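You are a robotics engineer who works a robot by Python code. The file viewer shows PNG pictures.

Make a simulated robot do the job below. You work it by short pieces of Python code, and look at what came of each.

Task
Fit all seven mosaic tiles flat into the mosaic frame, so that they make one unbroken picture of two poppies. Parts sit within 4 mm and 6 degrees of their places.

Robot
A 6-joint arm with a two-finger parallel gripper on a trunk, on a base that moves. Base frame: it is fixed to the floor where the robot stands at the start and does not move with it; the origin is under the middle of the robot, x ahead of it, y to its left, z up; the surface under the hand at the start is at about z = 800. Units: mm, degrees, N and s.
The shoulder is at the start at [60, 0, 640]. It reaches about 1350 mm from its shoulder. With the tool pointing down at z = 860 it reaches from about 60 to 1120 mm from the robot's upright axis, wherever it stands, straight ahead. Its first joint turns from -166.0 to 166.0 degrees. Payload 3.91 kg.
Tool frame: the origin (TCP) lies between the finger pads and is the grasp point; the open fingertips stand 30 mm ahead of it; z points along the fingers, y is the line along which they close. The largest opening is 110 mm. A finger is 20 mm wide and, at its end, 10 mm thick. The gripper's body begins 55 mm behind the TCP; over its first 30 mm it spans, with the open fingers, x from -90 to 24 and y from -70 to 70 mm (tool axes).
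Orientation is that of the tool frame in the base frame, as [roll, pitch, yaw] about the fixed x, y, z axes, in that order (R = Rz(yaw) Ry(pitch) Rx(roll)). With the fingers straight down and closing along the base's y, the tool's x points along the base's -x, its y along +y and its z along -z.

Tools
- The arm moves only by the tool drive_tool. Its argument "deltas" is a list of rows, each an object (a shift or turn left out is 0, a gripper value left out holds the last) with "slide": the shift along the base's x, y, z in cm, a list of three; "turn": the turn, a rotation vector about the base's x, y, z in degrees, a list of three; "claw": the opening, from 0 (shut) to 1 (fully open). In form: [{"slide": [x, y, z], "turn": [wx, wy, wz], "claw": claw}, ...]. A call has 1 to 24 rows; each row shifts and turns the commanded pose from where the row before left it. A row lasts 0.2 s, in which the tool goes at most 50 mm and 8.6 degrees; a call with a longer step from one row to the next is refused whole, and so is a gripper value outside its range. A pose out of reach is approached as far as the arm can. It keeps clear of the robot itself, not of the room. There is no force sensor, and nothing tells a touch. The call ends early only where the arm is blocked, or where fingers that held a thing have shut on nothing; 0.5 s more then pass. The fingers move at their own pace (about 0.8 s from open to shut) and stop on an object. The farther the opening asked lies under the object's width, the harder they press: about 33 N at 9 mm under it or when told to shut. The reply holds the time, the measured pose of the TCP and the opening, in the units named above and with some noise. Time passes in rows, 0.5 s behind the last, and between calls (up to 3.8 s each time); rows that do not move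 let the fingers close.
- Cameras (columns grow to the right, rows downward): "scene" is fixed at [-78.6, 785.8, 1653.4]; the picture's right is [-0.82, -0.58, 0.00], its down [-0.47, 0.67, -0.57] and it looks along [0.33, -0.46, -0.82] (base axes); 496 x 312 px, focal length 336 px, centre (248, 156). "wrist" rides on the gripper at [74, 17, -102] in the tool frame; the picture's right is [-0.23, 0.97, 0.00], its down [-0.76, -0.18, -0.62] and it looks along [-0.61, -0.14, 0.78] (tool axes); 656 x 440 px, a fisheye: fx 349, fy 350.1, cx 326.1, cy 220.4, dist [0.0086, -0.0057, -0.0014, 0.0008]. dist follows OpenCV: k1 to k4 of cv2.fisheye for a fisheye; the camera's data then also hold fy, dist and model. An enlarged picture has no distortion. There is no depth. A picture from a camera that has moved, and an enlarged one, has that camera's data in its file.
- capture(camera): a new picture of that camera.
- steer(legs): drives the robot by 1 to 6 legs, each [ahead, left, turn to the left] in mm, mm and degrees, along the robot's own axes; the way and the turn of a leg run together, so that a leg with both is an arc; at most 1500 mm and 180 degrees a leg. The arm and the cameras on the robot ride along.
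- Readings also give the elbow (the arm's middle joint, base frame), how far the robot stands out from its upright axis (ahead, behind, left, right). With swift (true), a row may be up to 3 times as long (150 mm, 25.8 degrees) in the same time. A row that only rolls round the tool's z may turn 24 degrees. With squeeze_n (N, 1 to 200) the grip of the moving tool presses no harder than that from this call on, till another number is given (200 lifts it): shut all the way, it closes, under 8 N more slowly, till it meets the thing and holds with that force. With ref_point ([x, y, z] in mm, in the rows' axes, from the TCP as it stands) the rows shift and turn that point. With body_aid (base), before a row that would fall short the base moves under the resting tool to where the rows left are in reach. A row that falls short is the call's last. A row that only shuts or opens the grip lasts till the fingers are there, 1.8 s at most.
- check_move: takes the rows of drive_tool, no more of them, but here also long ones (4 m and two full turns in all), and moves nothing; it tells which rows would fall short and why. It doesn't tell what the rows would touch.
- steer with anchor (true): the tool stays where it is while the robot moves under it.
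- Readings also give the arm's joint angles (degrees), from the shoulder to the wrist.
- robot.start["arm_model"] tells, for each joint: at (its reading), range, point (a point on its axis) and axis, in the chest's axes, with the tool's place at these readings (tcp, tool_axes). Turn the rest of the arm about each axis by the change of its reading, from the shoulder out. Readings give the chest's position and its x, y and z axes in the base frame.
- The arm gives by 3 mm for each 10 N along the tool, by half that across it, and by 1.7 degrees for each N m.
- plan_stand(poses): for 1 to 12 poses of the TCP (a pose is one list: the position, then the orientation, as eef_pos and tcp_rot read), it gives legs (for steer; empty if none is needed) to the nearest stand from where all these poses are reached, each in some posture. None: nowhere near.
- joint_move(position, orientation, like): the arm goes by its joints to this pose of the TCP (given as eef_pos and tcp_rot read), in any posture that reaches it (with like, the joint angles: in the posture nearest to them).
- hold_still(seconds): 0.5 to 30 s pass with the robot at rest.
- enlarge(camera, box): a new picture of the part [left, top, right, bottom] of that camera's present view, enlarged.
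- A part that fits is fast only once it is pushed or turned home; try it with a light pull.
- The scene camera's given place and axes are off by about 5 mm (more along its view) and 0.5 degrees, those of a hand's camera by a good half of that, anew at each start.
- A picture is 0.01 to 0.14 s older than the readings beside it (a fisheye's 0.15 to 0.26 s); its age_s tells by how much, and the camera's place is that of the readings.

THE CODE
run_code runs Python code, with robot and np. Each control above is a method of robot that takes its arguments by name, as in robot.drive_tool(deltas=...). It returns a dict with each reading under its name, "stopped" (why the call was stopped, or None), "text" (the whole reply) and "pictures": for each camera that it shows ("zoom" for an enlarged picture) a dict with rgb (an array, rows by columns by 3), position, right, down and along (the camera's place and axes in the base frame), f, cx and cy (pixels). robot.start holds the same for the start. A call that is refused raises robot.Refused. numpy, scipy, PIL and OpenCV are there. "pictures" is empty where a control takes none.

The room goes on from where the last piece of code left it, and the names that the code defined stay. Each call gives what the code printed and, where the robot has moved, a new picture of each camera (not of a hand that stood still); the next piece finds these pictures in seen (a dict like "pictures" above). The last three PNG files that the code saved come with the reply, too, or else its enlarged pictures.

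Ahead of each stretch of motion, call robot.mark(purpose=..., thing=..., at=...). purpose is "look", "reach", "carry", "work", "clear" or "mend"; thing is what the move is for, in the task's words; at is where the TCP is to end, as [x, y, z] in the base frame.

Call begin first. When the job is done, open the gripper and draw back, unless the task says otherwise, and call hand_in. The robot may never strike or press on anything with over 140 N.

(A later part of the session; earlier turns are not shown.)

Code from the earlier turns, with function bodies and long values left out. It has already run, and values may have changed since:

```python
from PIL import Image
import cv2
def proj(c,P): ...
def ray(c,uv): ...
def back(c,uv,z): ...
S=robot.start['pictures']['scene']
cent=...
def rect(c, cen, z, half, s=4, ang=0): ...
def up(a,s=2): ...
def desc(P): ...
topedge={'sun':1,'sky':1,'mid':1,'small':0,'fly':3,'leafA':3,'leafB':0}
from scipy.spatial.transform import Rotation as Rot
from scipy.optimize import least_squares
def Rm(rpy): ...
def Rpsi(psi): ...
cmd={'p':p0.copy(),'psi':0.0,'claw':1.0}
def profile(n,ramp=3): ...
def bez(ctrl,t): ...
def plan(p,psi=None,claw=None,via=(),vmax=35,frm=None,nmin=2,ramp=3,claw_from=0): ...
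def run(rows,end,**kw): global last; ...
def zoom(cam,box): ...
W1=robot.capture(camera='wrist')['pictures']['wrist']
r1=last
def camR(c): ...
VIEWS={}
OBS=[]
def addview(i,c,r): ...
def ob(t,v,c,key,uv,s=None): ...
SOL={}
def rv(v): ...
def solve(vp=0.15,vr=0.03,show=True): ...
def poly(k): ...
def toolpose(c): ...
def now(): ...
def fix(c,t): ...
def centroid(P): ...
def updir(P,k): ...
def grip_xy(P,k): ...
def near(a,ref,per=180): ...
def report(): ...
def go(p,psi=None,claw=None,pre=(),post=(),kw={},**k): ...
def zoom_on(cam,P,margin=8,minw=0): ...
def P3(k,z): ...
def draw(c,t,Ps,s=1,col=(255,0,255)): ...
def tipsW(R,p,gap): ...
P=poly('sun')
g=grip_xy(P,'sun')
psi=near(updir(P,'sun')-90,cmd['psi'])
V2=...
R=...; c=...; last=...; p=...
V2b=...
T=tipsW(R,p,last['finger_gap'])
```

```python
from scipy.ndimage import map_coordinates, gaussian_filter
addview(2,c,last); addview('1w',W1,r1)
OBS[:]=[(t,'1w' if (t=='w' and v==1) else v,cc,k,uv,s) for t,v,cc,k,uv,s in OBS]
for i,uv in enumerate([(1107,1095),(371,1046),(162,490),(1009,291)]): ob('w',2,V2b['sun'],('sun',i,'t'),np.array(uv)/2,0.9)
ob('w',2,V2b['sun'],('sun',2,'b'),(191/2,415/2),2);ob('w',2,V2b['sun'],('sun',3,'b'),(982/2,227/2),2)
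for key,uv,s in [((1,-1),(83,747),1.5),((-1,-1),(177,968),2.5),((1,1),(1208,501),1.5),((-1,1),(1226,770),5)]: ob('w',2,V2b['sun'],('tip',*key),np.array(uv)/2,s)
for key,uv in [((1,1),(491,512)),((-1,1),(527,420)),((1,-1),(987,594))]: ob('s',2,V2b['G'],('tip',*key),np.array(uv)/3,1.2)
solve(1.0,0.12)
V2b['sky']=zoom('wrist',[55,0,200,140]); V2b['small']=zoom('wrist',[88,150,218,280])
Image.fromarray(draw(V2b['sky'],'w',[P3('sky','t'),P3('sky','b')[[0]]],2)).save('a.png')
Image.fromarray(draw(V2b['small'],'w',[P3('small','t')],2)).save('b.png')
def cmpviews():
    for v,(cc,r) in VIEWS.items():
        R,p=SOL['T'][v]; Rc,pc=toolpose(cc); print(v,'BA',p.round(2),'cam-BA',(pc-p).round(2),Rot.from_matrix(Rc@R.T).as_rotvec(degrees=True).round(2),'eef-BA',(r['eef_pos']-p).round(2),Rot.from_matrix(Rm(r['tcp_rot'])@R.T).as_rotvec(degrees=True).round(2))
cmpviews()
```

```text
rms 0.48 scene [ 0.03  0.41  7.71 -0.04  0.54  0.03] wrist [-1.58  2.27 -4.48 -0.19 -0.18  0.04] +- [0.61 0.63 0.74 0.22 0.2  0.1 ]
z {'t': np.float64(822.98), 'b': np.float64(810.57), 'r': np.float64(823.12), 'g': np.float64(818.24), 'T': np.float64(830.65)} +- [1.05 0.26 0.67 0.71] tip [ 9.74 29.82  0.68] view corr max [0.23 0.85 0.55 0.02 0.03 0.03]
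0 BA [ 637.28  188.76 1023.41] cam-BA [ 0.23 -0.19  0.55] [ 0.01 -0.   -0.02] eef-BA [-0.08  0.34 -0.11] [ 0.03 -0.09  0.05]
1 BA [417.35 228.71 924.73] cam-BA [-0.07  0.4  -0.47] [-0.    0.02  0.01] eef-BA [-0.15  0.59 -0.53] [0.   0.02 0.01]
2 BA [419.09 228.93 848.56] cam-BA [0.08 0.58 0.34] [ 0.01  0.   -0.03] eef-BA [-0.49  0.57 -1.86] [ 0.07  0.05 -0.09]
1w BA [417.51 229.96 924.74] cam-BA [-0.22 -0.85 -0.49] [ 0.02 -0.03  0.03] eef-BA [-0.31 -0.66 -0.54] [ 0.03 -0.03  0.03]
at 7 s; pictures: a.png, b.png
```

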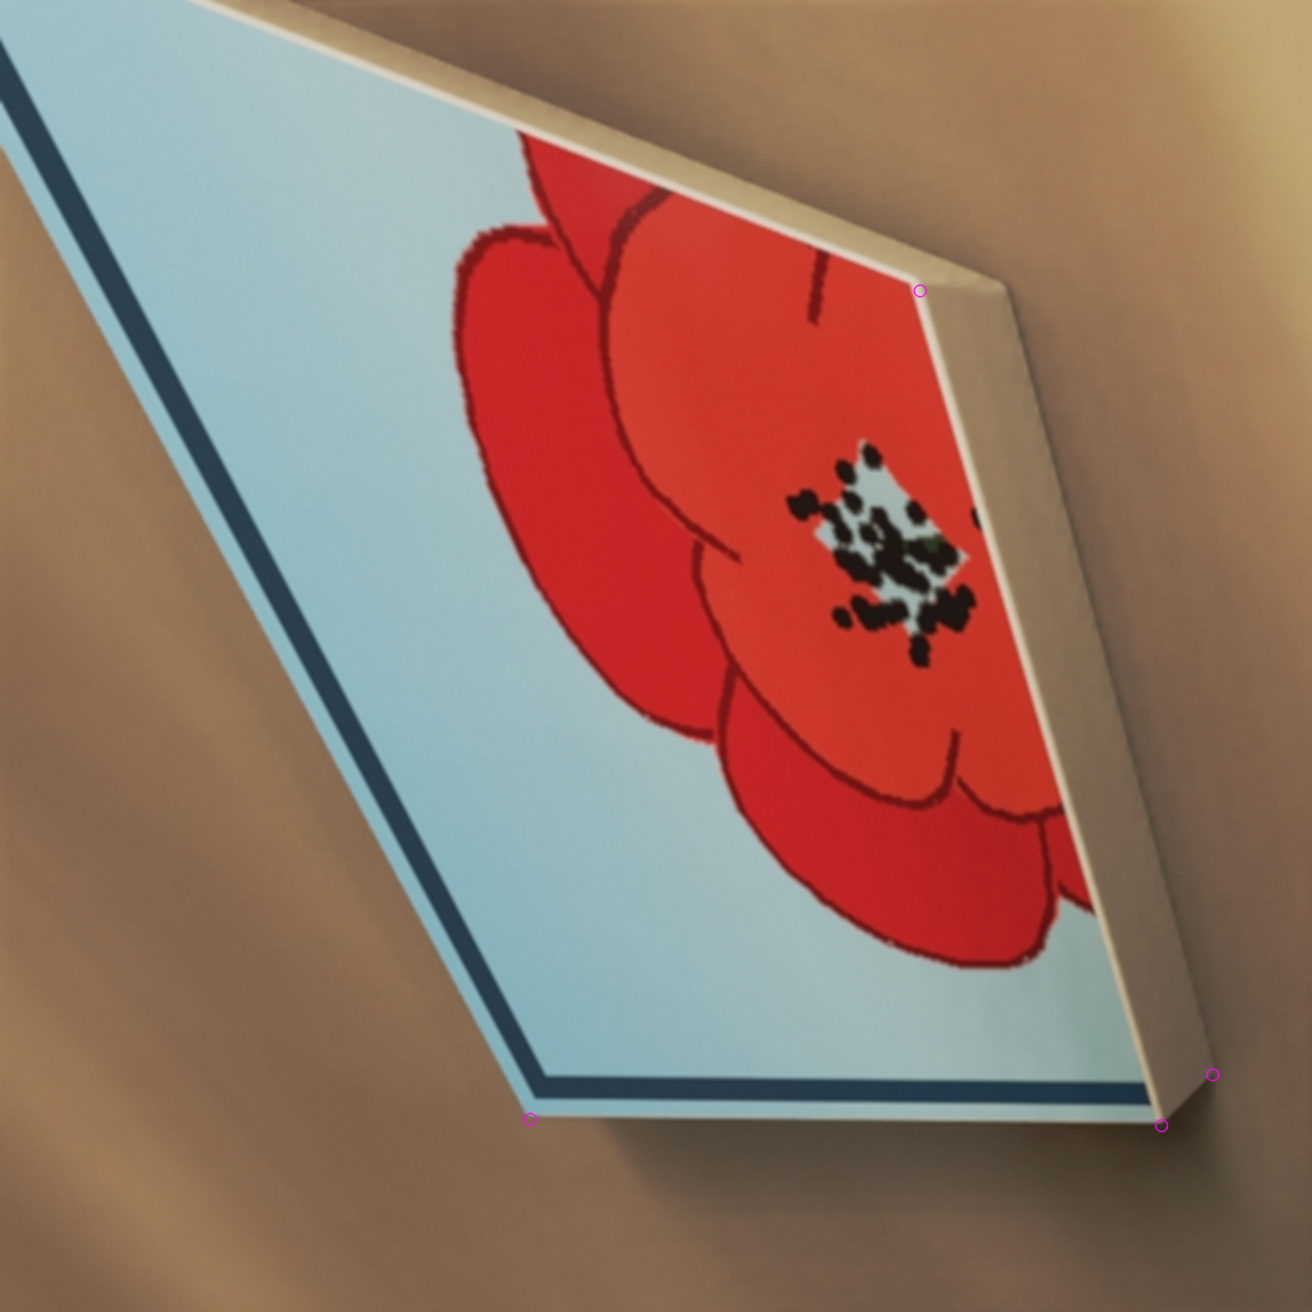

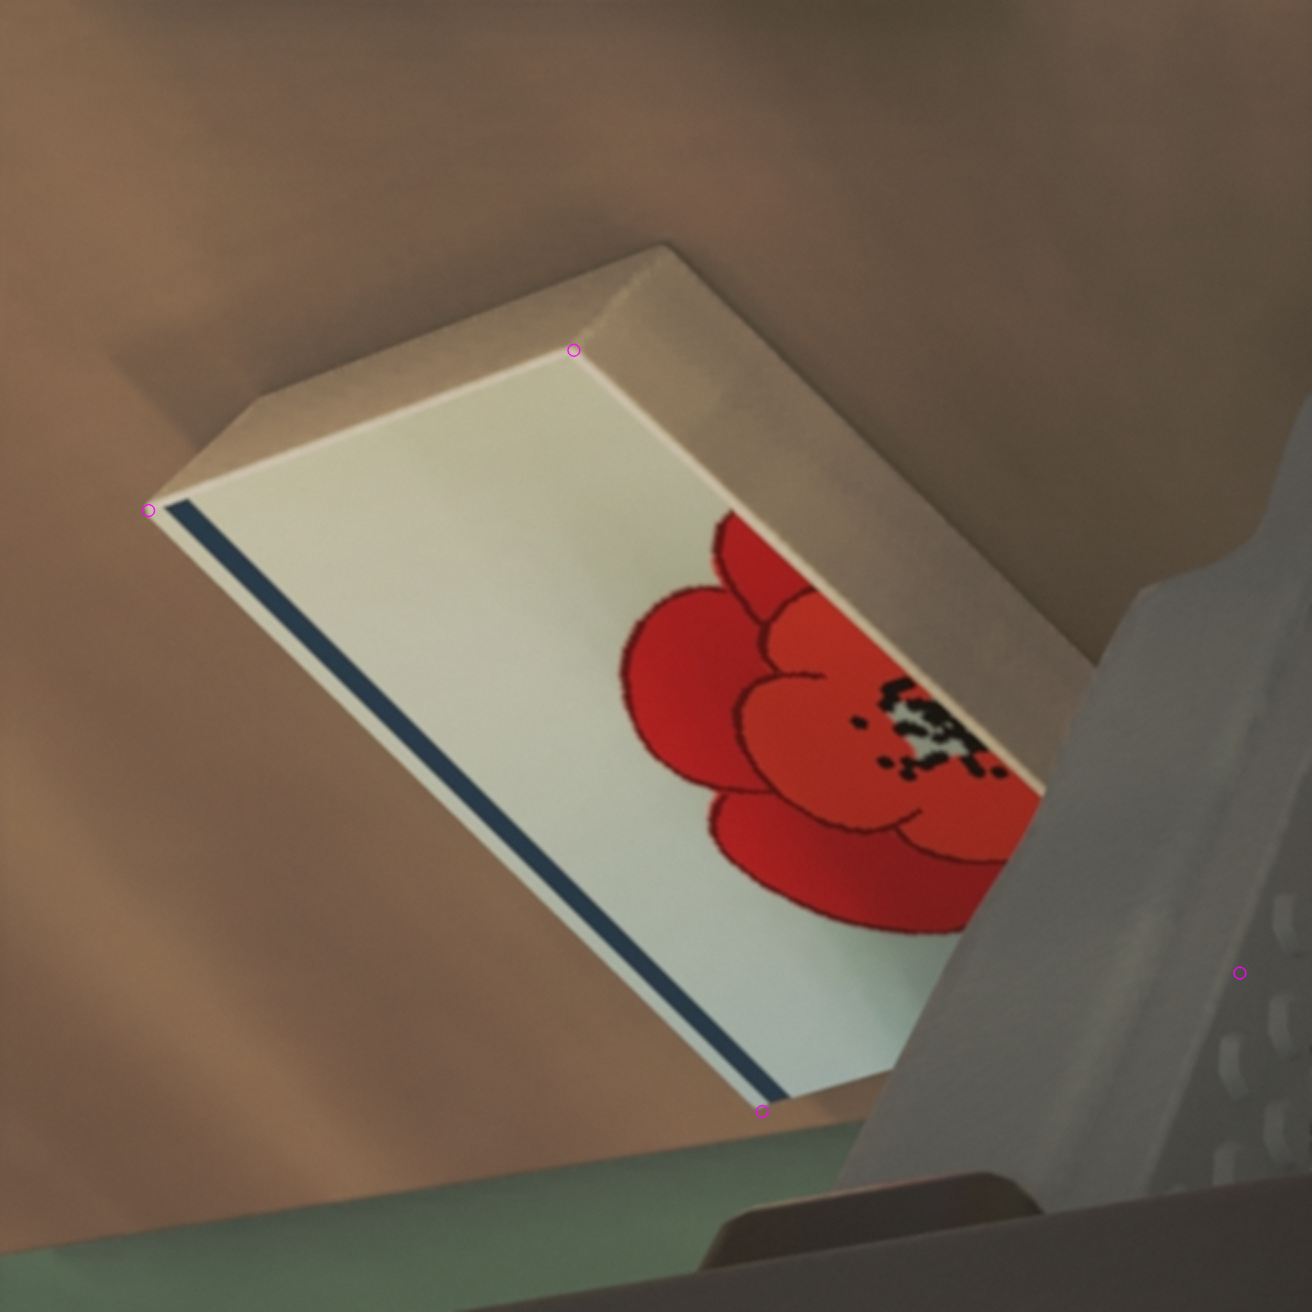

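```python
for i,uv in [(0,(1162,1124)),(1,(527,1116)),(3,(920,278))]: ob('w',2,V2b['sky'],('sky',i,'t'),np.array(uv)/2,1)
for i,uv in [(0,(1214,1072)),(3,(1006,283))]: ob('w',2,V2b['sky'],('sky',i,'b'),np.array(uv)/2,1.5)
for i,uv in [(1,(757,1107)),(2,(143,508)),(3,(572,343))]: ob('w',2,V2b['small'],('small',i,'t'),np.array(uv)/2,1)
for i,uv in [(2,(258,398)),(3,(664,241))]: ob('w',2,V2b['small'],('small',i,'b'),np.array(uv)/2,1.5)
solve(1.0,0.12);cmpviews()
R,p=SOL['T'][2]; print('depth',SOL['z']['t']-tipsW(R,p,77)[:,2], 'grip',grip_xy(poly('sun'),'sun'),updir(poly('sun'),'sun'))
for k in list(cent)+['f','fo']: print(k,*desc(poly(k)))
```

```text
rms 0.49 scene [-0.31 -0.08  7.42 -0.07  0.56  0.04] wrist [-1.77  2.13 -4.54 -0.24 -0.11  0.06] +- [0.52 0.55 0.73 0.18 0.17 0.09]
z {'t': np.float64(822.89), 'b': np.float64(810.46), 'r': np.float64(823.03), 'g': np.float64(818.15), 'T': np.float64(830.58)} +- [1.05 0.17 0.65 0.71] tip [ 9.74 29.82  0.68] view corr max [0.23 0.87 0.54 0.02 0.04 0.05]
0 BA [ 637.28  188.75 1023.42] cam-BA [ 0.23 -0.17  0.54] [ 0.01 -0.   -0.02] eef-BA [-0.08  0.35 -0.12] [ 0.02 -0.09  0.05]
1 BA [417.37 228.7  924.75] cam-BA [-0.09  0.41 -0.49] [-0.    0.02  0.01] eef-BA [-0.17  0.6  -0.55] [0.   0.02 0.01]
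2 BA [419.09 228.95 848.58] cam-BA [0.09 0.56 0.32] [ 0.01  0.03 -0.05] eef-BA [-0.49  0.55 -1.88] [ 0.07  0.07 -0.11]
1w BA [417.48 229.97 924.68] cam-BA [-0.2  -0.87 -0.42] [ 0.02 -0.04  0.04] eef-BA [-0.28 -0.67 -0.48] [ 0.03 -0.04  0.04]
depth [4.06892619 4.12159292 4.1386547  4.19132143] grip [419.74901409 229.99623019] 203.01663385112846
sun c [419.7 230.2] L [56.3 44.7 53.5 62.2] dir [-174.8  112.9   23.2  -66.9] ang [ 72.1 107.8  90.3  89.9]
small c [328.  177.5] L [41.6 57.7 32.9 58.6] dir [-149.9  120.2   30.5  -51.3] ang [81.4 90.1 90.3 98.2]
sky c [316.8 269.3] L [53.6 71.9 56.5 54.7] dir [-170.7   99.3   -8.4  -81. ] ang [ 90.3  90.   72.3 107.4]
leafA c [227.5 548.4] L [56.6 66.4 53.3 46.8] dir [-137.1  113.    22.8  -67. ] ang [109.9  70.1  89.7  90.2]
fly c [132.  525.4] L [58.9 32.5 57.8 44.6] dir [-123.5  158.6   68.4  -21.5] ang [ 78.1 102.1  89.8  90.1]
leafB c [218.3 636. ] L [70.3 52.8 51.2 55.9] dir [-179.5   90.5    0.3  -69.4] ang [ 69.9  90.   89.7 110.3]
mid c [105.4 607.7] L [58.5 30.  58.5 50.5] dir [162.6  84.6   2.8 -96.1] ang [ 78.7 102.   98.2  81.1]
f c [250.2 407.9] L [168.5 121.  168.8 121. ] dir [-158.   112.    22.   -68.1] ang [90.2 90.  90.  89.8]
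fo c [250.2 407.7] L [199.  151.3 199.5 151.4] dir [-158.   112.1   22.1  -68. ] ang [90.1 90.1 90.  89.9]
at 7 s; pictures: none, as the robot has not moved
```

```python
run([{'claw':0.0}],{'claw':0.0},squeeze_n=20); R,p,c=report()
addview(3,c,last)
T=tipsW(R,p,last['finger_gap'])
V3={'sun':zoom_on('wrist',np.r_[P3('sun','t'),P3('sun','b'),T]),'G':zoom_on('scene',P3('sun','t'),minw=70)}
Image.fromarray(draw(V3['sun'],'w',[P3('sun','t'),P3('sun','b')[2:],T],2)).save('a.png')
Image.fromarray(draw(V3['G'],'s',[P3('sun','t'),T],2)).save('b.png')
```

```text
1 rows; stopped None t 8.0 pos [419.0, 229.0, 846.8] cmd [420.  228.9 845.7] roterr [ 0.41  0.06 -0.36] gap 53.1 j [-32.3, -13.9, 0.0, 127.1, 0.4, 66.5, 99.4]
   cam-based pos [419.98 228.21 849.02] err [-0.06 -0.65  3.32] roterr [ 0.48 -0.16 -0.32]
at 8 s; pictures: scene, wrist, a.png, b.png
```

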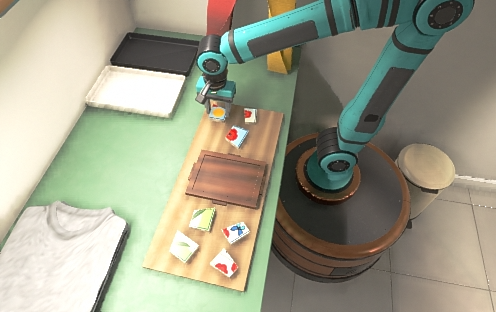

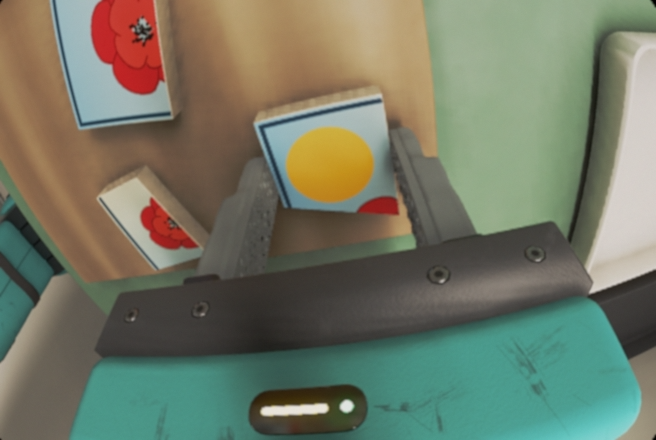

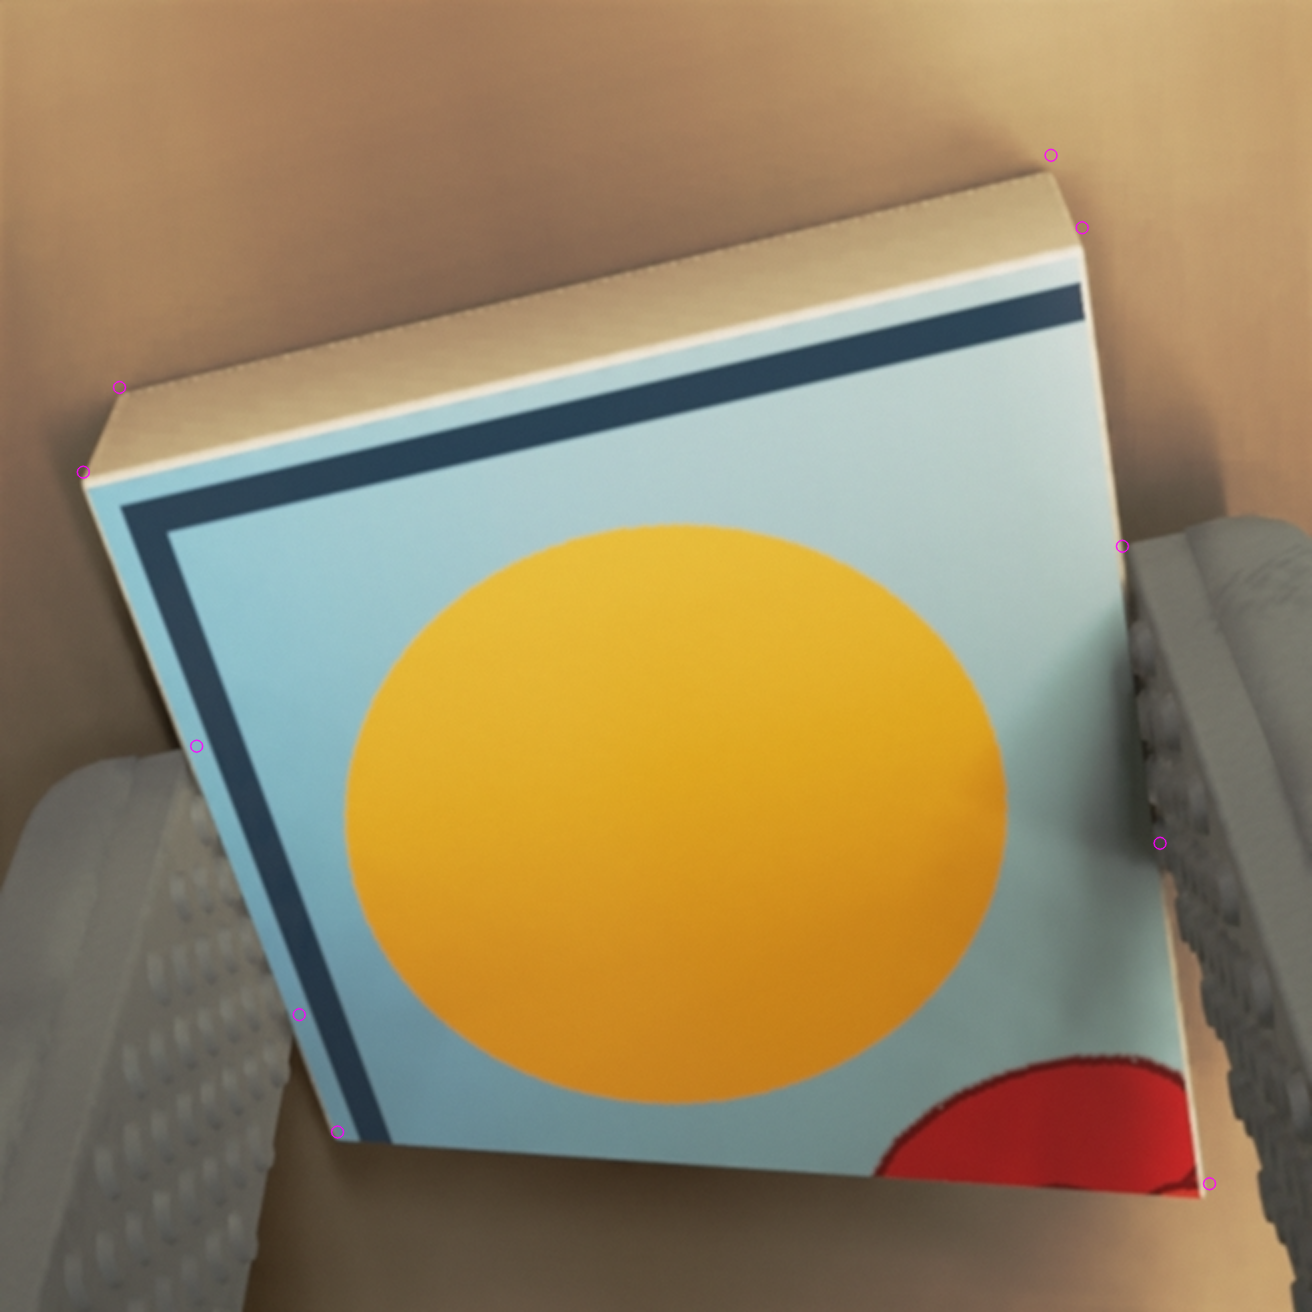

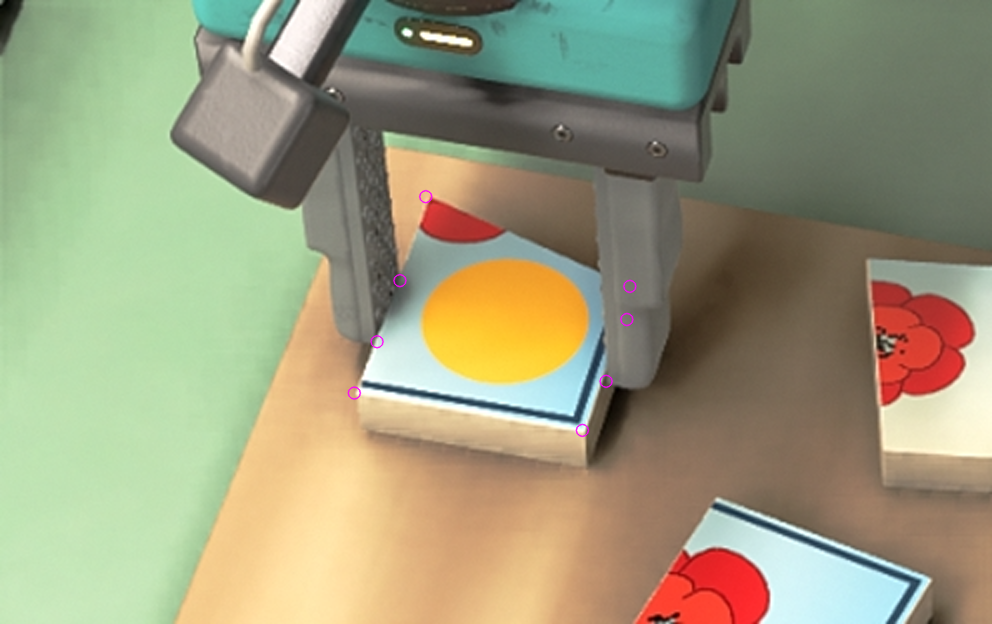

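```python
def R2(a): a=np.radians(a); return np.array([[np.cos(a),-np.sin(a)],[np.sin(a),np.cos(a)]])
def frame():
    F=poly('f'); Fo=poly('fo'); e=(F[0]-F[1])+(F[3]-F[2])+(Fo[0]-Fo[1])+(Fo[3]-Fo[2]); a=np.degrees(np.arctan2(e[1],e[0])); M=R2(a-90)
    return F.mean(0),a,M,np.abs((F-F.mean(0))@M).mean(0)
def toF(P): c0,a,M,h=frame(); return (np.asarray(P)[...,:2]-c0)@M
def fromF(q): c0,a,M,h=frame(); return np.asarray(q)@M.T+c0
def shape(k): P=poly(k); return (P-grip_xy(P,k))@R2(updir(P,k)-90)
def fit_held(k,cz,uvs,a0,full=False):
    # tile top corners in the tool frame, from a wrist enlargement
    q=np.c_[shape(k),np.zeros(4)]; idx=list(uvs); U=np.array([uvs[i] for i in idx],float)
    def pts(x):
        Rr=rv([x[4],x[5],0])@rv([0,0,x[3]]); return (q@Rr.T+x[:3])@np.diag([-1.,1,-1])
    def res(x):
        w=(pts(x)[idx]-SOL['wp'])@SOL['wR']; return np.r_[(np.array([cz['cx'],cz['cy']])+cz['f']*w[:,:2]/w[:,2:]-U).ravel(),x[4:]/(3 if full else .4)]
    s=least_squares(res,[0,0,-26,a0,0,0]); print('held',k,s.x.round(2),'res',s.fun.round(1)); return pts(s.x)
def where(H,R,p,k):
    Pw=H@R.T+p; print('in frame',toF(Pw).round(2).tolist(),'ang',round((updir(Pw[:,:2],k)-frame()[1]+180)%360-180,2),'above floor',(Pw[:,2]-SOL['z']['T']).round(2)); return Pw
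def place_pose(H,k,cF,psi0,dz):
    Pw=H@Rpsi(psi0).T; psi=psi0+((frame()[1]-updir(Pw[:,:2],k)+180)%360-180)
    Pw=H@Rpsi(psi).T
    return np.r_[fromF(cF)-grip_xy(Pw[:,:2],k),SOL['z']['T']+dz-Pw[:,2].mean()],psi
def slot(k,su,sv,gu,gv):
    q=shape(k); h=frame()[3]
    return np.array([su*(h[0]-gu-np.sort(su*q[:,0])[-2:].mean()),sv*(h[1]-gv-np.sort(sv*q[:,1])[-2:].mean())])
def settle():
    global last
    last=robot.hold_still(seconds=0.5); print('   eef',last['eef_pos'],'gap',last['finger_gap']); return report()
H=fit_held('sun',V3['sun'],{i:np.array(u)/2 for i,u in enumerate([(1206,1198),(333,1139),(81,481),(1083,243)])},180)
print(frame())
pf,psi=place_pose(H,'sun',slot('sun',1,1,0.5,0.5),112,0)
ph,psi=place_pose(H,'sun',slot('sun',1,1,4,4),112,16)
print(pf,ph,psi)
robot.mark(purpose='carry',thing='mosaic tile with the sun',at=pf.tolist())
go(ph,psi,via=[p+[0,0,85],ph+[0,0,55]]); R,p,c=settle(); addview(4,c,last); Pw=where(H,R,p,'sun')
T=tipsW(R,p,last['finger_gap'])
V4={'t':zoom_on('wrist',np.r_[Pw,P3('fo','r')[[0]],T]),'G':zoom_on('scene',Pw,minw=70),'l':zoom_on('wrist',np.r_[P3('f','r')[[1]],P3('fo','r')[[1]]],minw=120)}
FP=[P3('f','r'),P3('fo','r'),P3('f','g'),P3('fo','b')]
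Image.fromarray(draw(V4['t'],'w',[Pw,T]+FP,2)).save('a.png')
Image.fromarray(draw(V4['G'],'s',[Pw,T]+FP,3)).save('b.png')
Image.fromarray(draw(V4['l'],'w',FP,2)).save('c.png')
```

```text
held sun [ -1.23   0.08 -25.46 180.02   0.1   -0.17] res [-0.  -0.3  0.   0.2 -0.2 -0.1  0.1  0.2  0.2 -0.4]
(array([250.24635098, 407.9048364 ]), np.float64(22.035008564671415), array([[ 0.37517305,  0.92695479],
       [-0.92695479,  0.37517305]]), array([60.50321014, 84.33705149]))
[315.13201982 399.86618027 856.03964135] [310.57457238 401.79741637 872.03964135] 112.01242746970541
24 rows; stopped None t 13.2 pos [310.1, 403.1, 870.7] cmd [310.6 401.8 872. ] roterr [-0.17  0.15 -0.11] gap 53.1 j [-58.3, -9.7, 0.0, 121.0, 0.0, 68.7, -53.7]
   cam-based pos [309.25 403.09 870.47] err [-1.33  1.29 -1.57] roterr [0.1  0.16 0.03]
   eef [310.3, 403.0, 870.6] gap 53.1
   cam-based pos [309.46 402.96 870.34] err [-1.11  1.16 -1.7 ] roterr [0.09 0.15 0.03]
in frame [[-7.14, 26.08], [10.1, 79.72], [54.84, 79.68], [55.05, 26.17]] ang 0.03 above floor [14.59 14.3  14.06 14.25]
at 14 s; pictures: scene, wrist, a.png, b.png, c.png
```

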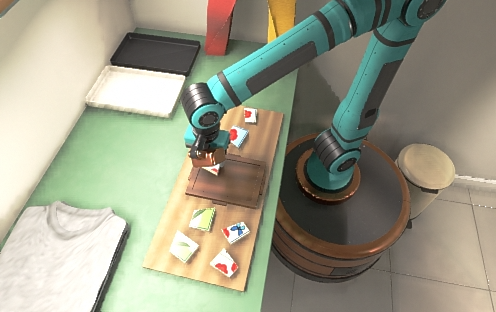

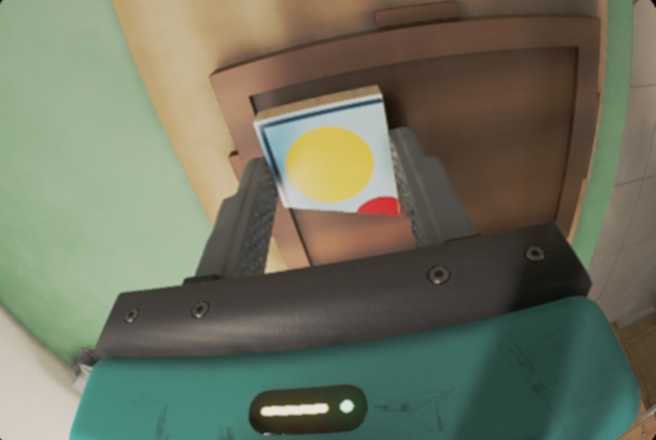

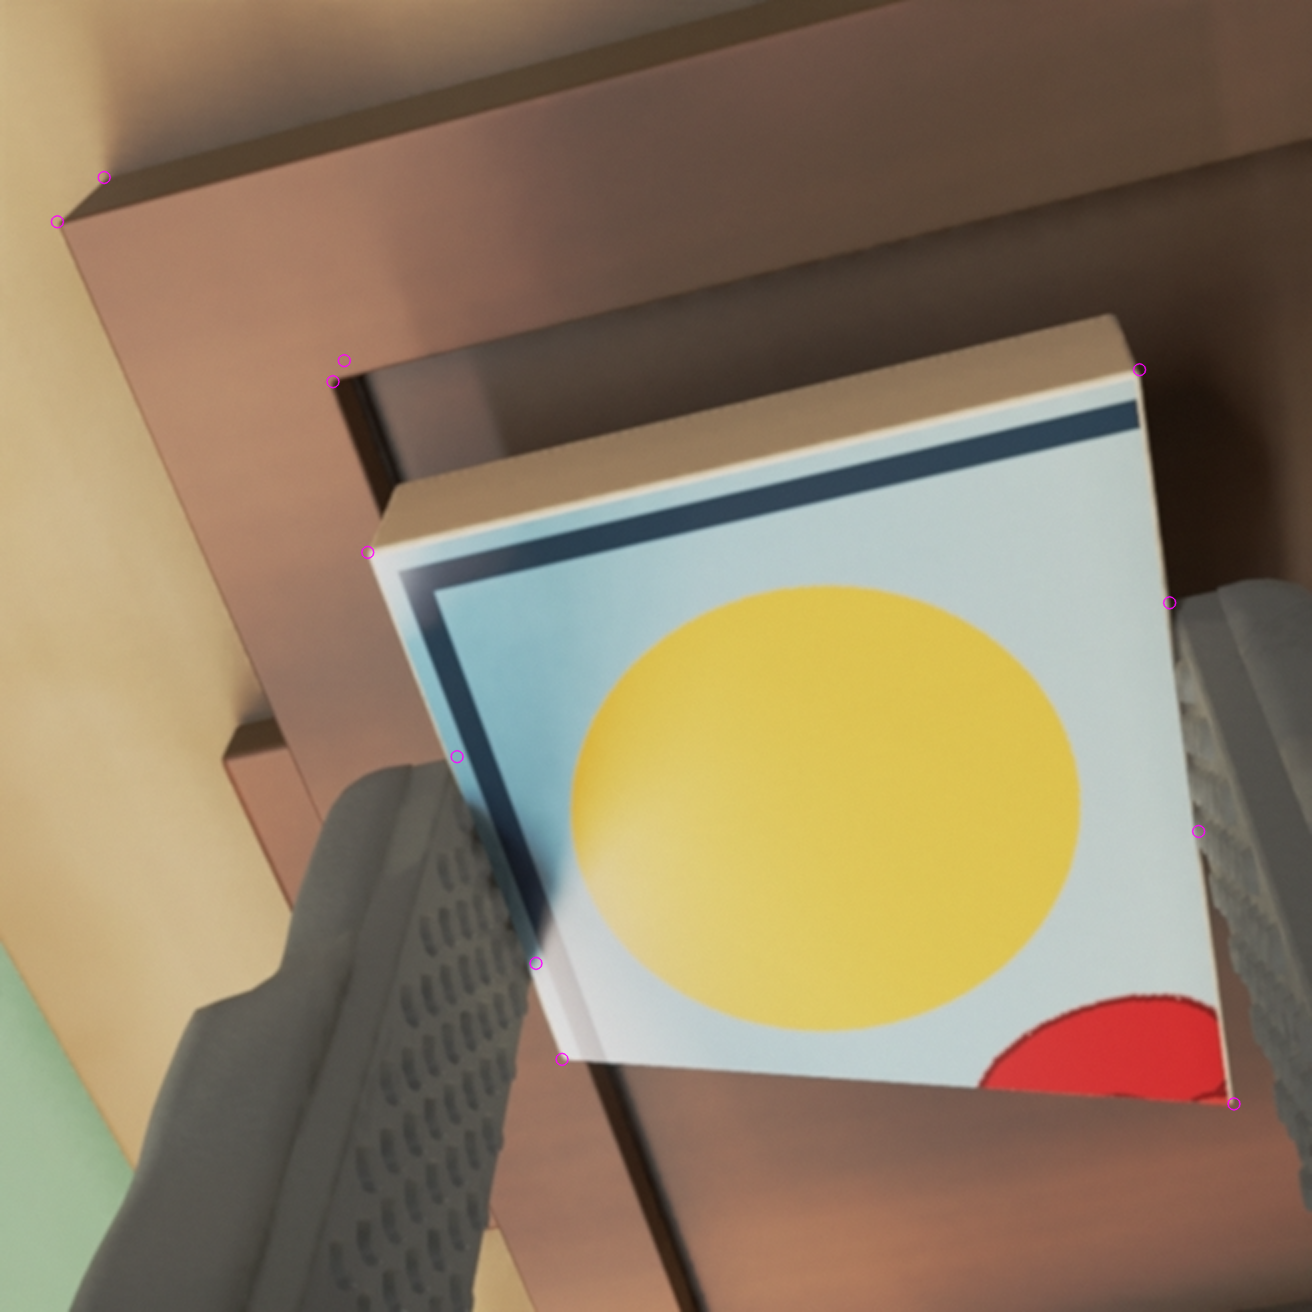

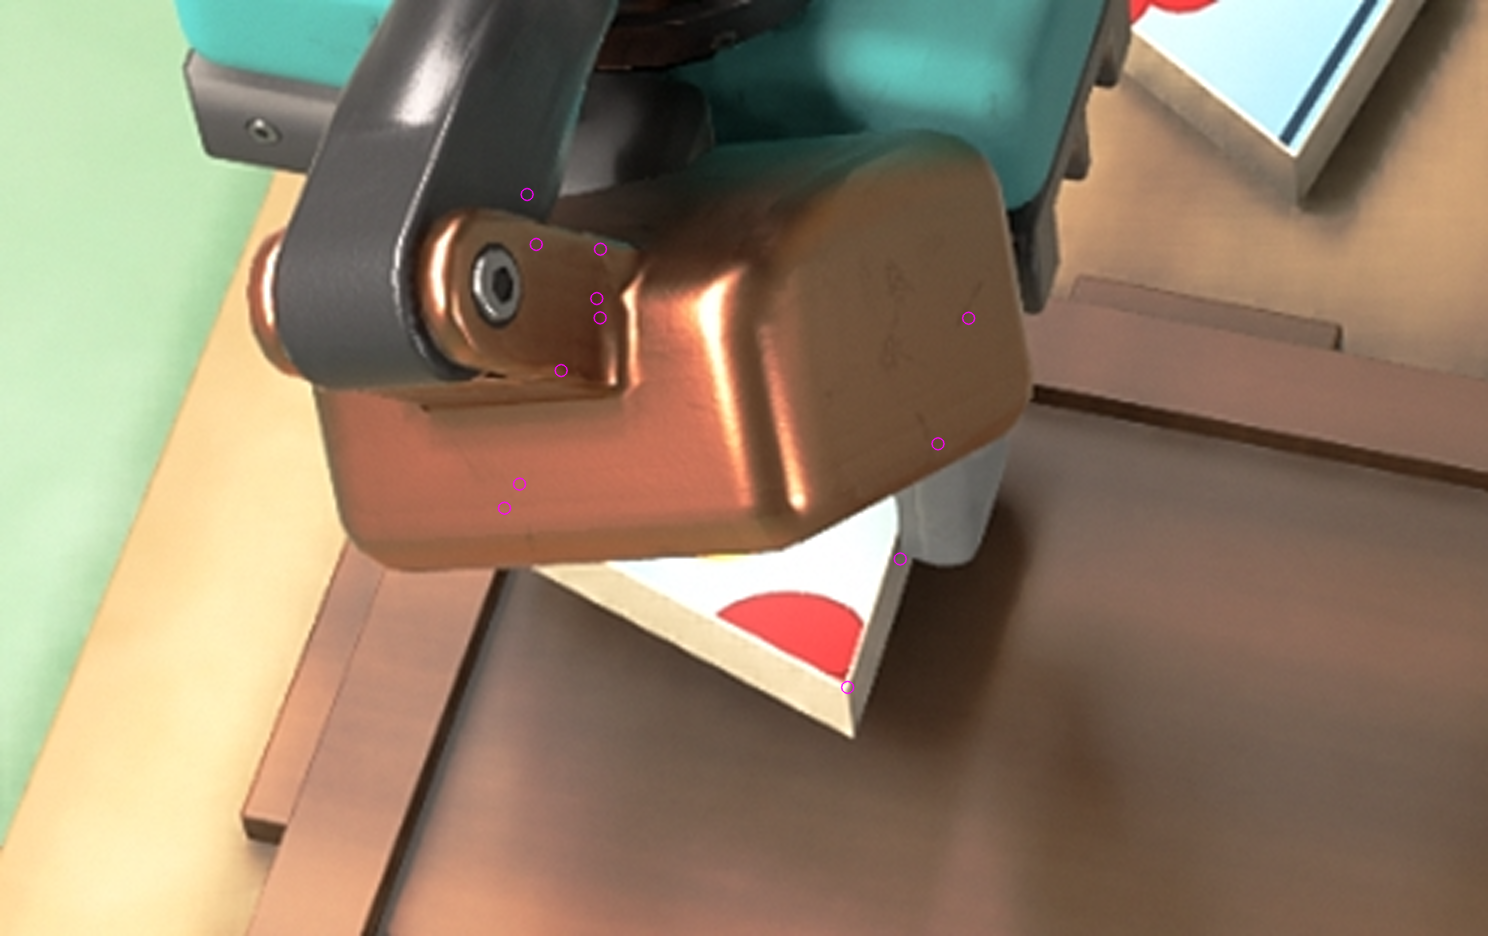

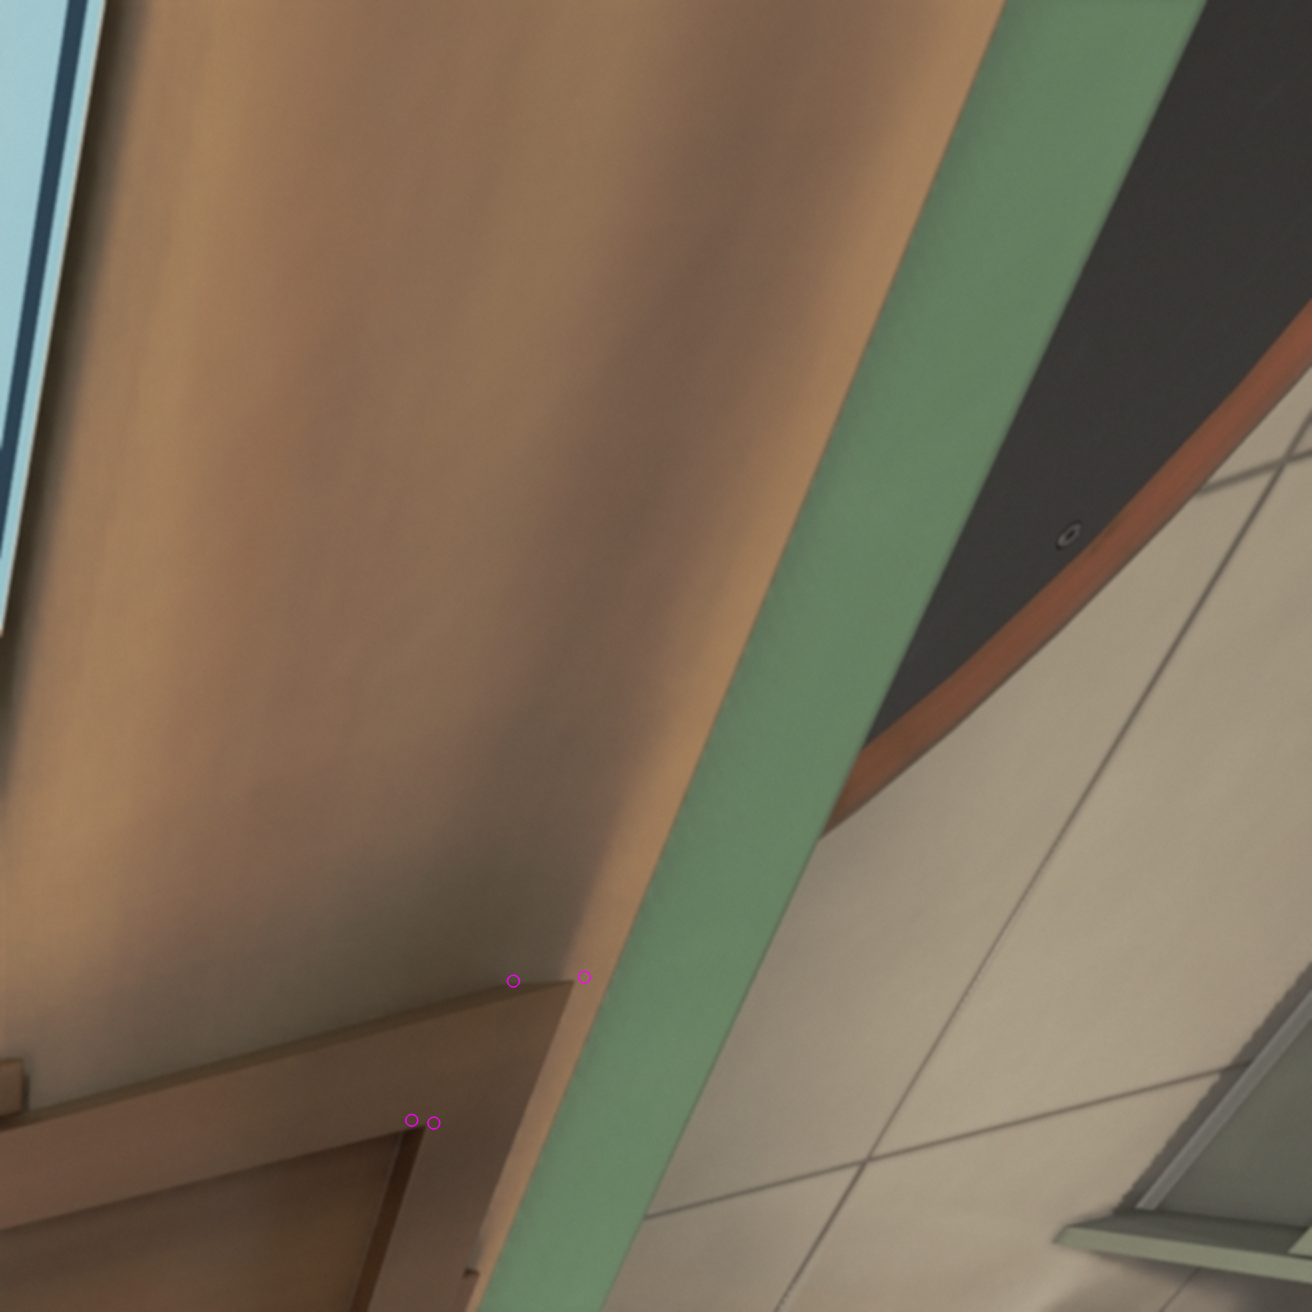

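```python
VPRI={'1w':(1.5,.15),1:(.6,.06),3:(1.5,.15)}
def solve(vp=0.3,vr=0.04,show=True):
    Ms=[(Rm(r['tcp_rot']).T@(c['position']-np.array(r['eef_pos'])),Rm(r['tcp_rot']).T@camR(c)) for c,r in VIEWS.values()]
    mp,mR=SOL['mp'],SOL['mR']
    keys=sorted({o[3][:2] for o in OBS if o[3][0]!='tip'},key=str); ki={k:i for i,k in enumerate(keys)}
    vids=list({o[1] for o in OBS}); vi={v:i for i,v in enumerate(vids)}
    xy=[SOL['xy'][k] for k in keys]; NG=20
    x0=np.r_[np.zeros(12),822,12,0,4,9.7,29.8,0,0,np.ravel(xy),np.zeros(6*len(vids))]
    SR=camR(S); nk=len(keys); T0=[toolpose(VIEWS[v][0]) for v in vids]; TR=np.array([t[0] for t in T0]); Tp=np.array([t[1] for t in T0])
    pri=np.array([[VPRI.get(v,(vp,vr))[0]]*3+[VPRI.get(v,(vp,vr))[1]]*3 for v in vids])
    iv=np.array([vi[o[1]] for o in OBS]); isS=np.array([o[0]=='s' for o in OBS]); tip=np.array([o[3][0]=='tip' for o in OBS]); ln=np.array([len(o[3])==4 for o in OBS])
    k1=np.array([ki.get(o[3][:2],0) for o in OBS]); k2=np.array([ki[(o[3][0],o[3][3])] if len(o[3])==4 else 0 for o in OBS])
    zi=np.array(['tbrgT'.index(o[3][2]) if o[3][0]!='tip' else 0 for o in OBS])
    sg=np.array([(o[3][1],o[3][2],VIEWS[o[1]][1]['finger_gap']) if o[3][0]=='tip' else (0,0,0) for o in OBS],float)
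    ff=np.array([o[2]['f'] for o in OBS]); U=np.array([(o[4]-[o[2]['cx'],o[2]['cy']])/o[2]['f'] for o in OBS]); sig=np.array([o[5] for o in OBS])
    def unpack(x):
        d=dict(sp=S['position']+SR@x[:3],sR=SR@rv(x[3:6]),wp=mp+mR@x[6:9],wR=mR@rv(x[9:12]),mp=mp,mR=mR)
        zt,h,dr,dep=x[12:16]; d['z']={'t':zt,'b':zt-h,'r':zt+dr,'g':zt+dr-dep,'T':zt+dr-dep+h}; d['tip']=x[16:19]
        vv=x[NG+2*nk:].reshape(-1,6); d['vv']=vv; d['RR']=rv(vv[:,3:])@TR; d['pp']=Tp+vv[:,:3]; d['XY']=x[NG:NG+2*nk].reshape(-1,2); return d
    def res(x):
        d=unpack(x); R=d['RR'][iv]; p=d['pp'][iv]; zz=np.array(list(d['z'].values()))[zi]
        P=np.c_[d['XY'][k1],zz]; Q=np.c_[d['XY'][k2],zz]
        Pt=p+np.einsum('nij,nj->ni',R,np.c_[sg[:,0]*d['tip'][0],sg[:,1]*(sg[:,2]/2+d['tip'][2]),np.full(len(sg),d['tip'][1])]); P[tip]=Pt[tip]
        def cam(P): return np.where(isS[:,None],(P-d['sp'])@d['sR'],(np.einsum('ni,nij->nj',P-p,R)-d['wp'])@d['wR'])
        a=cam(P); e=a[:,:2]/a[:,2:]-U
        n=np.cross(a[ln],cam(Q)[ln]); e[ln,0]=((n[:,:2]*U[ln]).sum(1)+n[:,2])/np.linalg.norm(n[:,:2],axis=1); e[ln,1]=0
        return np.r_[(e*(ff/sig)[:,None]).ravel(),x[:3]/[5,5,10],x[3:6]/.5,x[6:9]/[3,3,5],x[9:12]/.3,(x[15]-4)/2,(x[16]-9.7)/.3,(x[17]-29.8)/.3,x[18]/.3,x[19],(d['vv']/pri).ravel()]
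    s=least_squares(res,x0,x_scale='jac'); s=least_squares(res,s.x,loss='soft_l1',f_scale=2,x_scale='jac'); x=s.x; SOL.update(unpack(x))
    SOL['xy']={k:SOL['XY'][i] for k,i in ki.items()}; SOL['T']={v:(SOL['RR'][i],SOL['pp'][i]) for v,i in vi.items()}
    sd=np.sqrt(np.diag(np.linalg.inv(s.jac.T@s.jac))); rr=s.fun[:2*len(OBS)].reshape(-1,2)
    print('rms',np.sqrt((rr**2).mean()).round(2),'scene',x[:6].round(2),'wrist',x[6:12].round(2),'+-',sd[6:12].round(2))
    print('z',{k:round(float(v),2) for k,v in SOL['z'].items()},'+-',sd[12:16].round(2),'tip',x[16:19].round(2))
    for o,e in zip(OBS,rr):
        if np.abs(e).max()>2.2: print('  out',o[0],o[1],o[3],(e*o[5]).round(1))
def obs2(v,cz,L,s=1.0,t='w',sc=2):
    for key,uv in L: ob(t,v,cz,key,np.array(uv)/sc,s*(1.6 if key[2] in('b','g') else 1))
obs2(4,V4['t'],[(('fo',0,'r'),(58,224)),(('fo',0,'b'),(106,181)),(('f',0,'r'),(332,381)),(('f',0,'r',3),(587,1065)),(('f',0,'r',3),(681,1311)),(('f',0,'g',3),(607,1066)),(('f',0,'g',3),(699,1311)),(('f',0,'g',3),(357,376)),(('f',0,'r',1),(1310,140)),(('fo',0,'r',3),(538,1311))])
obs2(4,V4['l'],[(('fo',1,'r'),(574,981)),(('fo',1,'b'),(508,986)),(('f',1,'r'),(425,1127)),(('f',1,'g',2),(404,1132)),(('f',1,'g',2),(354,1310)),(('f',1,'r',2),(374,1311))])
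solve()
def cmpviews():
    for v,(cc,r) in VIEWS.items():
        if v not in SOL['T']: continue
        R,p=SOL['T'][v]; Rc,pc=toolpose(cc); print(v,'BA',p.round(2),'cam-BA',(pc-p).round(2),Rot.from_matrix(Rc@R.T).as_rotvec(degrees=True).round(2),'eef-BA',(r['eef_pos']-p).round(2))
cmpviews(); print(frame())
H=fit_held('sun',V4['t'],{i:np.array(u)/2 for i,u in enumerate([(1235,1106),(563,1060),(368,553),(1139,371)])},180)
Pw=where(H,*SOL['T'][4],'sun'); print(proj(fix(V4['G'],'s'),Pw[0])*3)
for k in cent: print(k,shape(k).round(1).tolist())
```

```text
rms 0.56 scene [2.64 2.21 7.12 0.04 0.39 0.09] wrist [-1.93  2.48 -4.62 -0.13 -0.06  0.09] +- [0.38 0.47 0.46 0.15 0.13 0.07]
z {'t': 822.9, 'b': 810.41, 'r': 822.58, 'g': 817.36, 'T': 829.85} +- [0.67 0.16 0.35 0.44] tip [ 9.73 29.82  0.72]
  out w 4 ('f', 1, 'r', 2) [-2.3  0. ]
0 BA [ 637.49  188.65 1023.85] cam-BA [ 0.02 -0.08  0.11] [ 0. -0. -0.] eef-BA [-0.29  0.45 -0.55]
1 BA [417.37 228.87 924.54] cam-BA [-0.09  0.24 -0.29] [-0.    0.01  0.  ] eef-BA [-0.17  0.43 -0.34]
2 BA [419.17 229.42 848.77] cam-BA [-0.    0.09  0.13] [ 0.    0.01 -0.01] eef-BA [-0.57  0.08 -2.07]
1w BA [417.5  230.28 925.03] cam-BA [-0.22 -1.18 -0.78] [ 0.02 -0.04  0.08] eef-BA [-0.3  -0.98 -0.83]
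4 BA [309.46 402.99 870.49] cam-BA [ 0.   -0.03 -0.14] [0.   0.   0.01] eef-BA [0.84 0.01 0.11]
(array([250.07471784, 408.20740946]), np.float64(21.96793464119048), array([[ 0.37408764,  0.92739336],
       [-0.92739336,  0.37408764]]), array([60.5922917 , 84.45813483]))
held sun [ -1.06   0.05 -25.57 180.07   0.2   -0.19] res [-0.2 -0.4 -0.2  0.1 -0.   0.3  0.3 -0.   0.5 -0.5]
in frame [[-7.08, 26.08], [10.13, 79.85], [54.93, 79.91], [55.22, 26.28]] ang 0.14 above floor [15.41 15.02 14.77 15.05]
[847.03011508 684.3888619 ]
sun [[-35.2, -26.9], [-17.9, 26.9], [26.9, 26.8], [27.1, -26.8]]
small [[-22.9, 29.0], [18.7, 28.9], [18.8, -28.9], [-14.1, -29.0]]
sky [[-31.9, -26.8], [-31.9, 26.8], [40.0, 27.0], [22.9, -27.0]]
leafA [[18.4, 26.6], [37.6, -26.6], [-28.7, -26.6], [-28.4, 26.6]]
fly [[25.2, 28.8], [13.0, -28.8], [-19.5, -28.9], [-19.4, 28.9]]
leafB [[-39.8, 26.3], [30.6, 26.4], [30.7, -26.4], [-20.5, -26.3]]
mid [[-26.0, -28.7], [-14.2, 28.7], [15.8, 28.9], [24.5, -28.9]]
at 14 s; pictures: none, as the robot has not moved
```

```python
ACC={'p':np.array([311.4,402.85,870.1]),'r':None}; ERR=[np.array(e) for e in [(-1,-.4,-1.4),(-1.6,.25,1.8),(-.8,-1,1.9),(-1.9,.1,.2)]]
ACC['r']=np.array([0.09,0.15,0.03+cmd['psi']]); RERR=[np.zeros(3)]
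def go(p,psi=None,claw=None,via=(),keep=0.4,kw={},**k):
    # aim so that the expected tracking error is cancelled
    psi=cmd['psi'] if psi is None else psi
    m=np.mean(ERR[-8:],0); e=m+keep*(ERR[-1]-m); mr=np.mean(RERR[-8:],0); er=mr+keep*(RERR[-1]-mr); r0=ACC['r']+er
    f={'p':ACC['p']+e,'psi':r0[2],'claw':cmd['claw']}
    rows,end=plan(p,psi,claw,via=via,frm=f,**k)
    rows[0]['turn'][0]=float(-r0[0]); rows[0]['turn'][1]=float(-r0[1])
    return send(rows,end,**kw)
def send(rows,end,**kw):
    r=run(rows,end,**kw)
    ACC['p']=ACC['p']+10*np.sum([x.get('slide',[0,0,0]) for x in rows],0); ACC['r']=ACC['r']+np.sum([x.get('turn',[0,0,0]) for x in rows],0)
    R,p,c=report(); ERR.append(p-ACC['p']); RERR.append(Rot.from_matrix(R@Rpsi(cmd['psi']).T).as_rotvec(degrees=True)+[0,0,cmd['psi']]-ACC['r'])
    print('   track',ERR[-1].round(2),RERR[-1].round(2))
    if r['stopped']: raise RuntimeError(r['text'])
    return R,p,c
pf,psi=place_pose(H,'sun',slot('sun',1,1,0.8,0.8),112,0.5)
pv,_=place_pose(H,'sun',slot('sun',1,1,4.5,4.5),112,1.0)
go(pf,psi,via=[pv,pv],vmax=5,ramp=2); R,p,c=settle(); addview(5,c,last); Pw=where(H,R,p,'sun')
T=tipsW(R,p,last['finger_gap'])
def FPs(): return [P3('f','r'),P3('fo','r')]
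V5={'t':zoom_on('wrist',np.r_[Pw,P3('fo','r')[[0]],T])}
Image.fromarray(draw(V5['t'],'w',[Pw]+FPs(),2)).save('a.png')
```

```text
6 rows; stopped None t 15.4 pos [313.8, 399.9, 855.3] cmd [314.7 400.1 855.9] roterr [-0.11 -0.26  0.11] gap 53.1 j [-57.7, -9.3, 0.0, 122.2, -0.2, 66.9, -54.2]
   cam-based pos [314.62 399.97 856.66] err [-0.06 -0.1   0.74] roterr [ 0.01 -0.26 -0.02]
   track [-1.61 -0.22  1.19] [ 0.01 -0.26 -0.02]
   eef [313.7, 399.7, 855.4] gap 53.1
   cam-based pos [314.57 399.82 856.67] err [-0.11 -0.24  0.75] roterr [ 0.1  -0.29 -0.03]
in frame [[-2.25, 29.91], [15.12, 83.63], [59.92, 83.56], [60.04, 29.93]] ang -0.03 above floor [1.31 1.35 1.21 1.12]
at 16 s; pictures: scene, wrist, a.png
```

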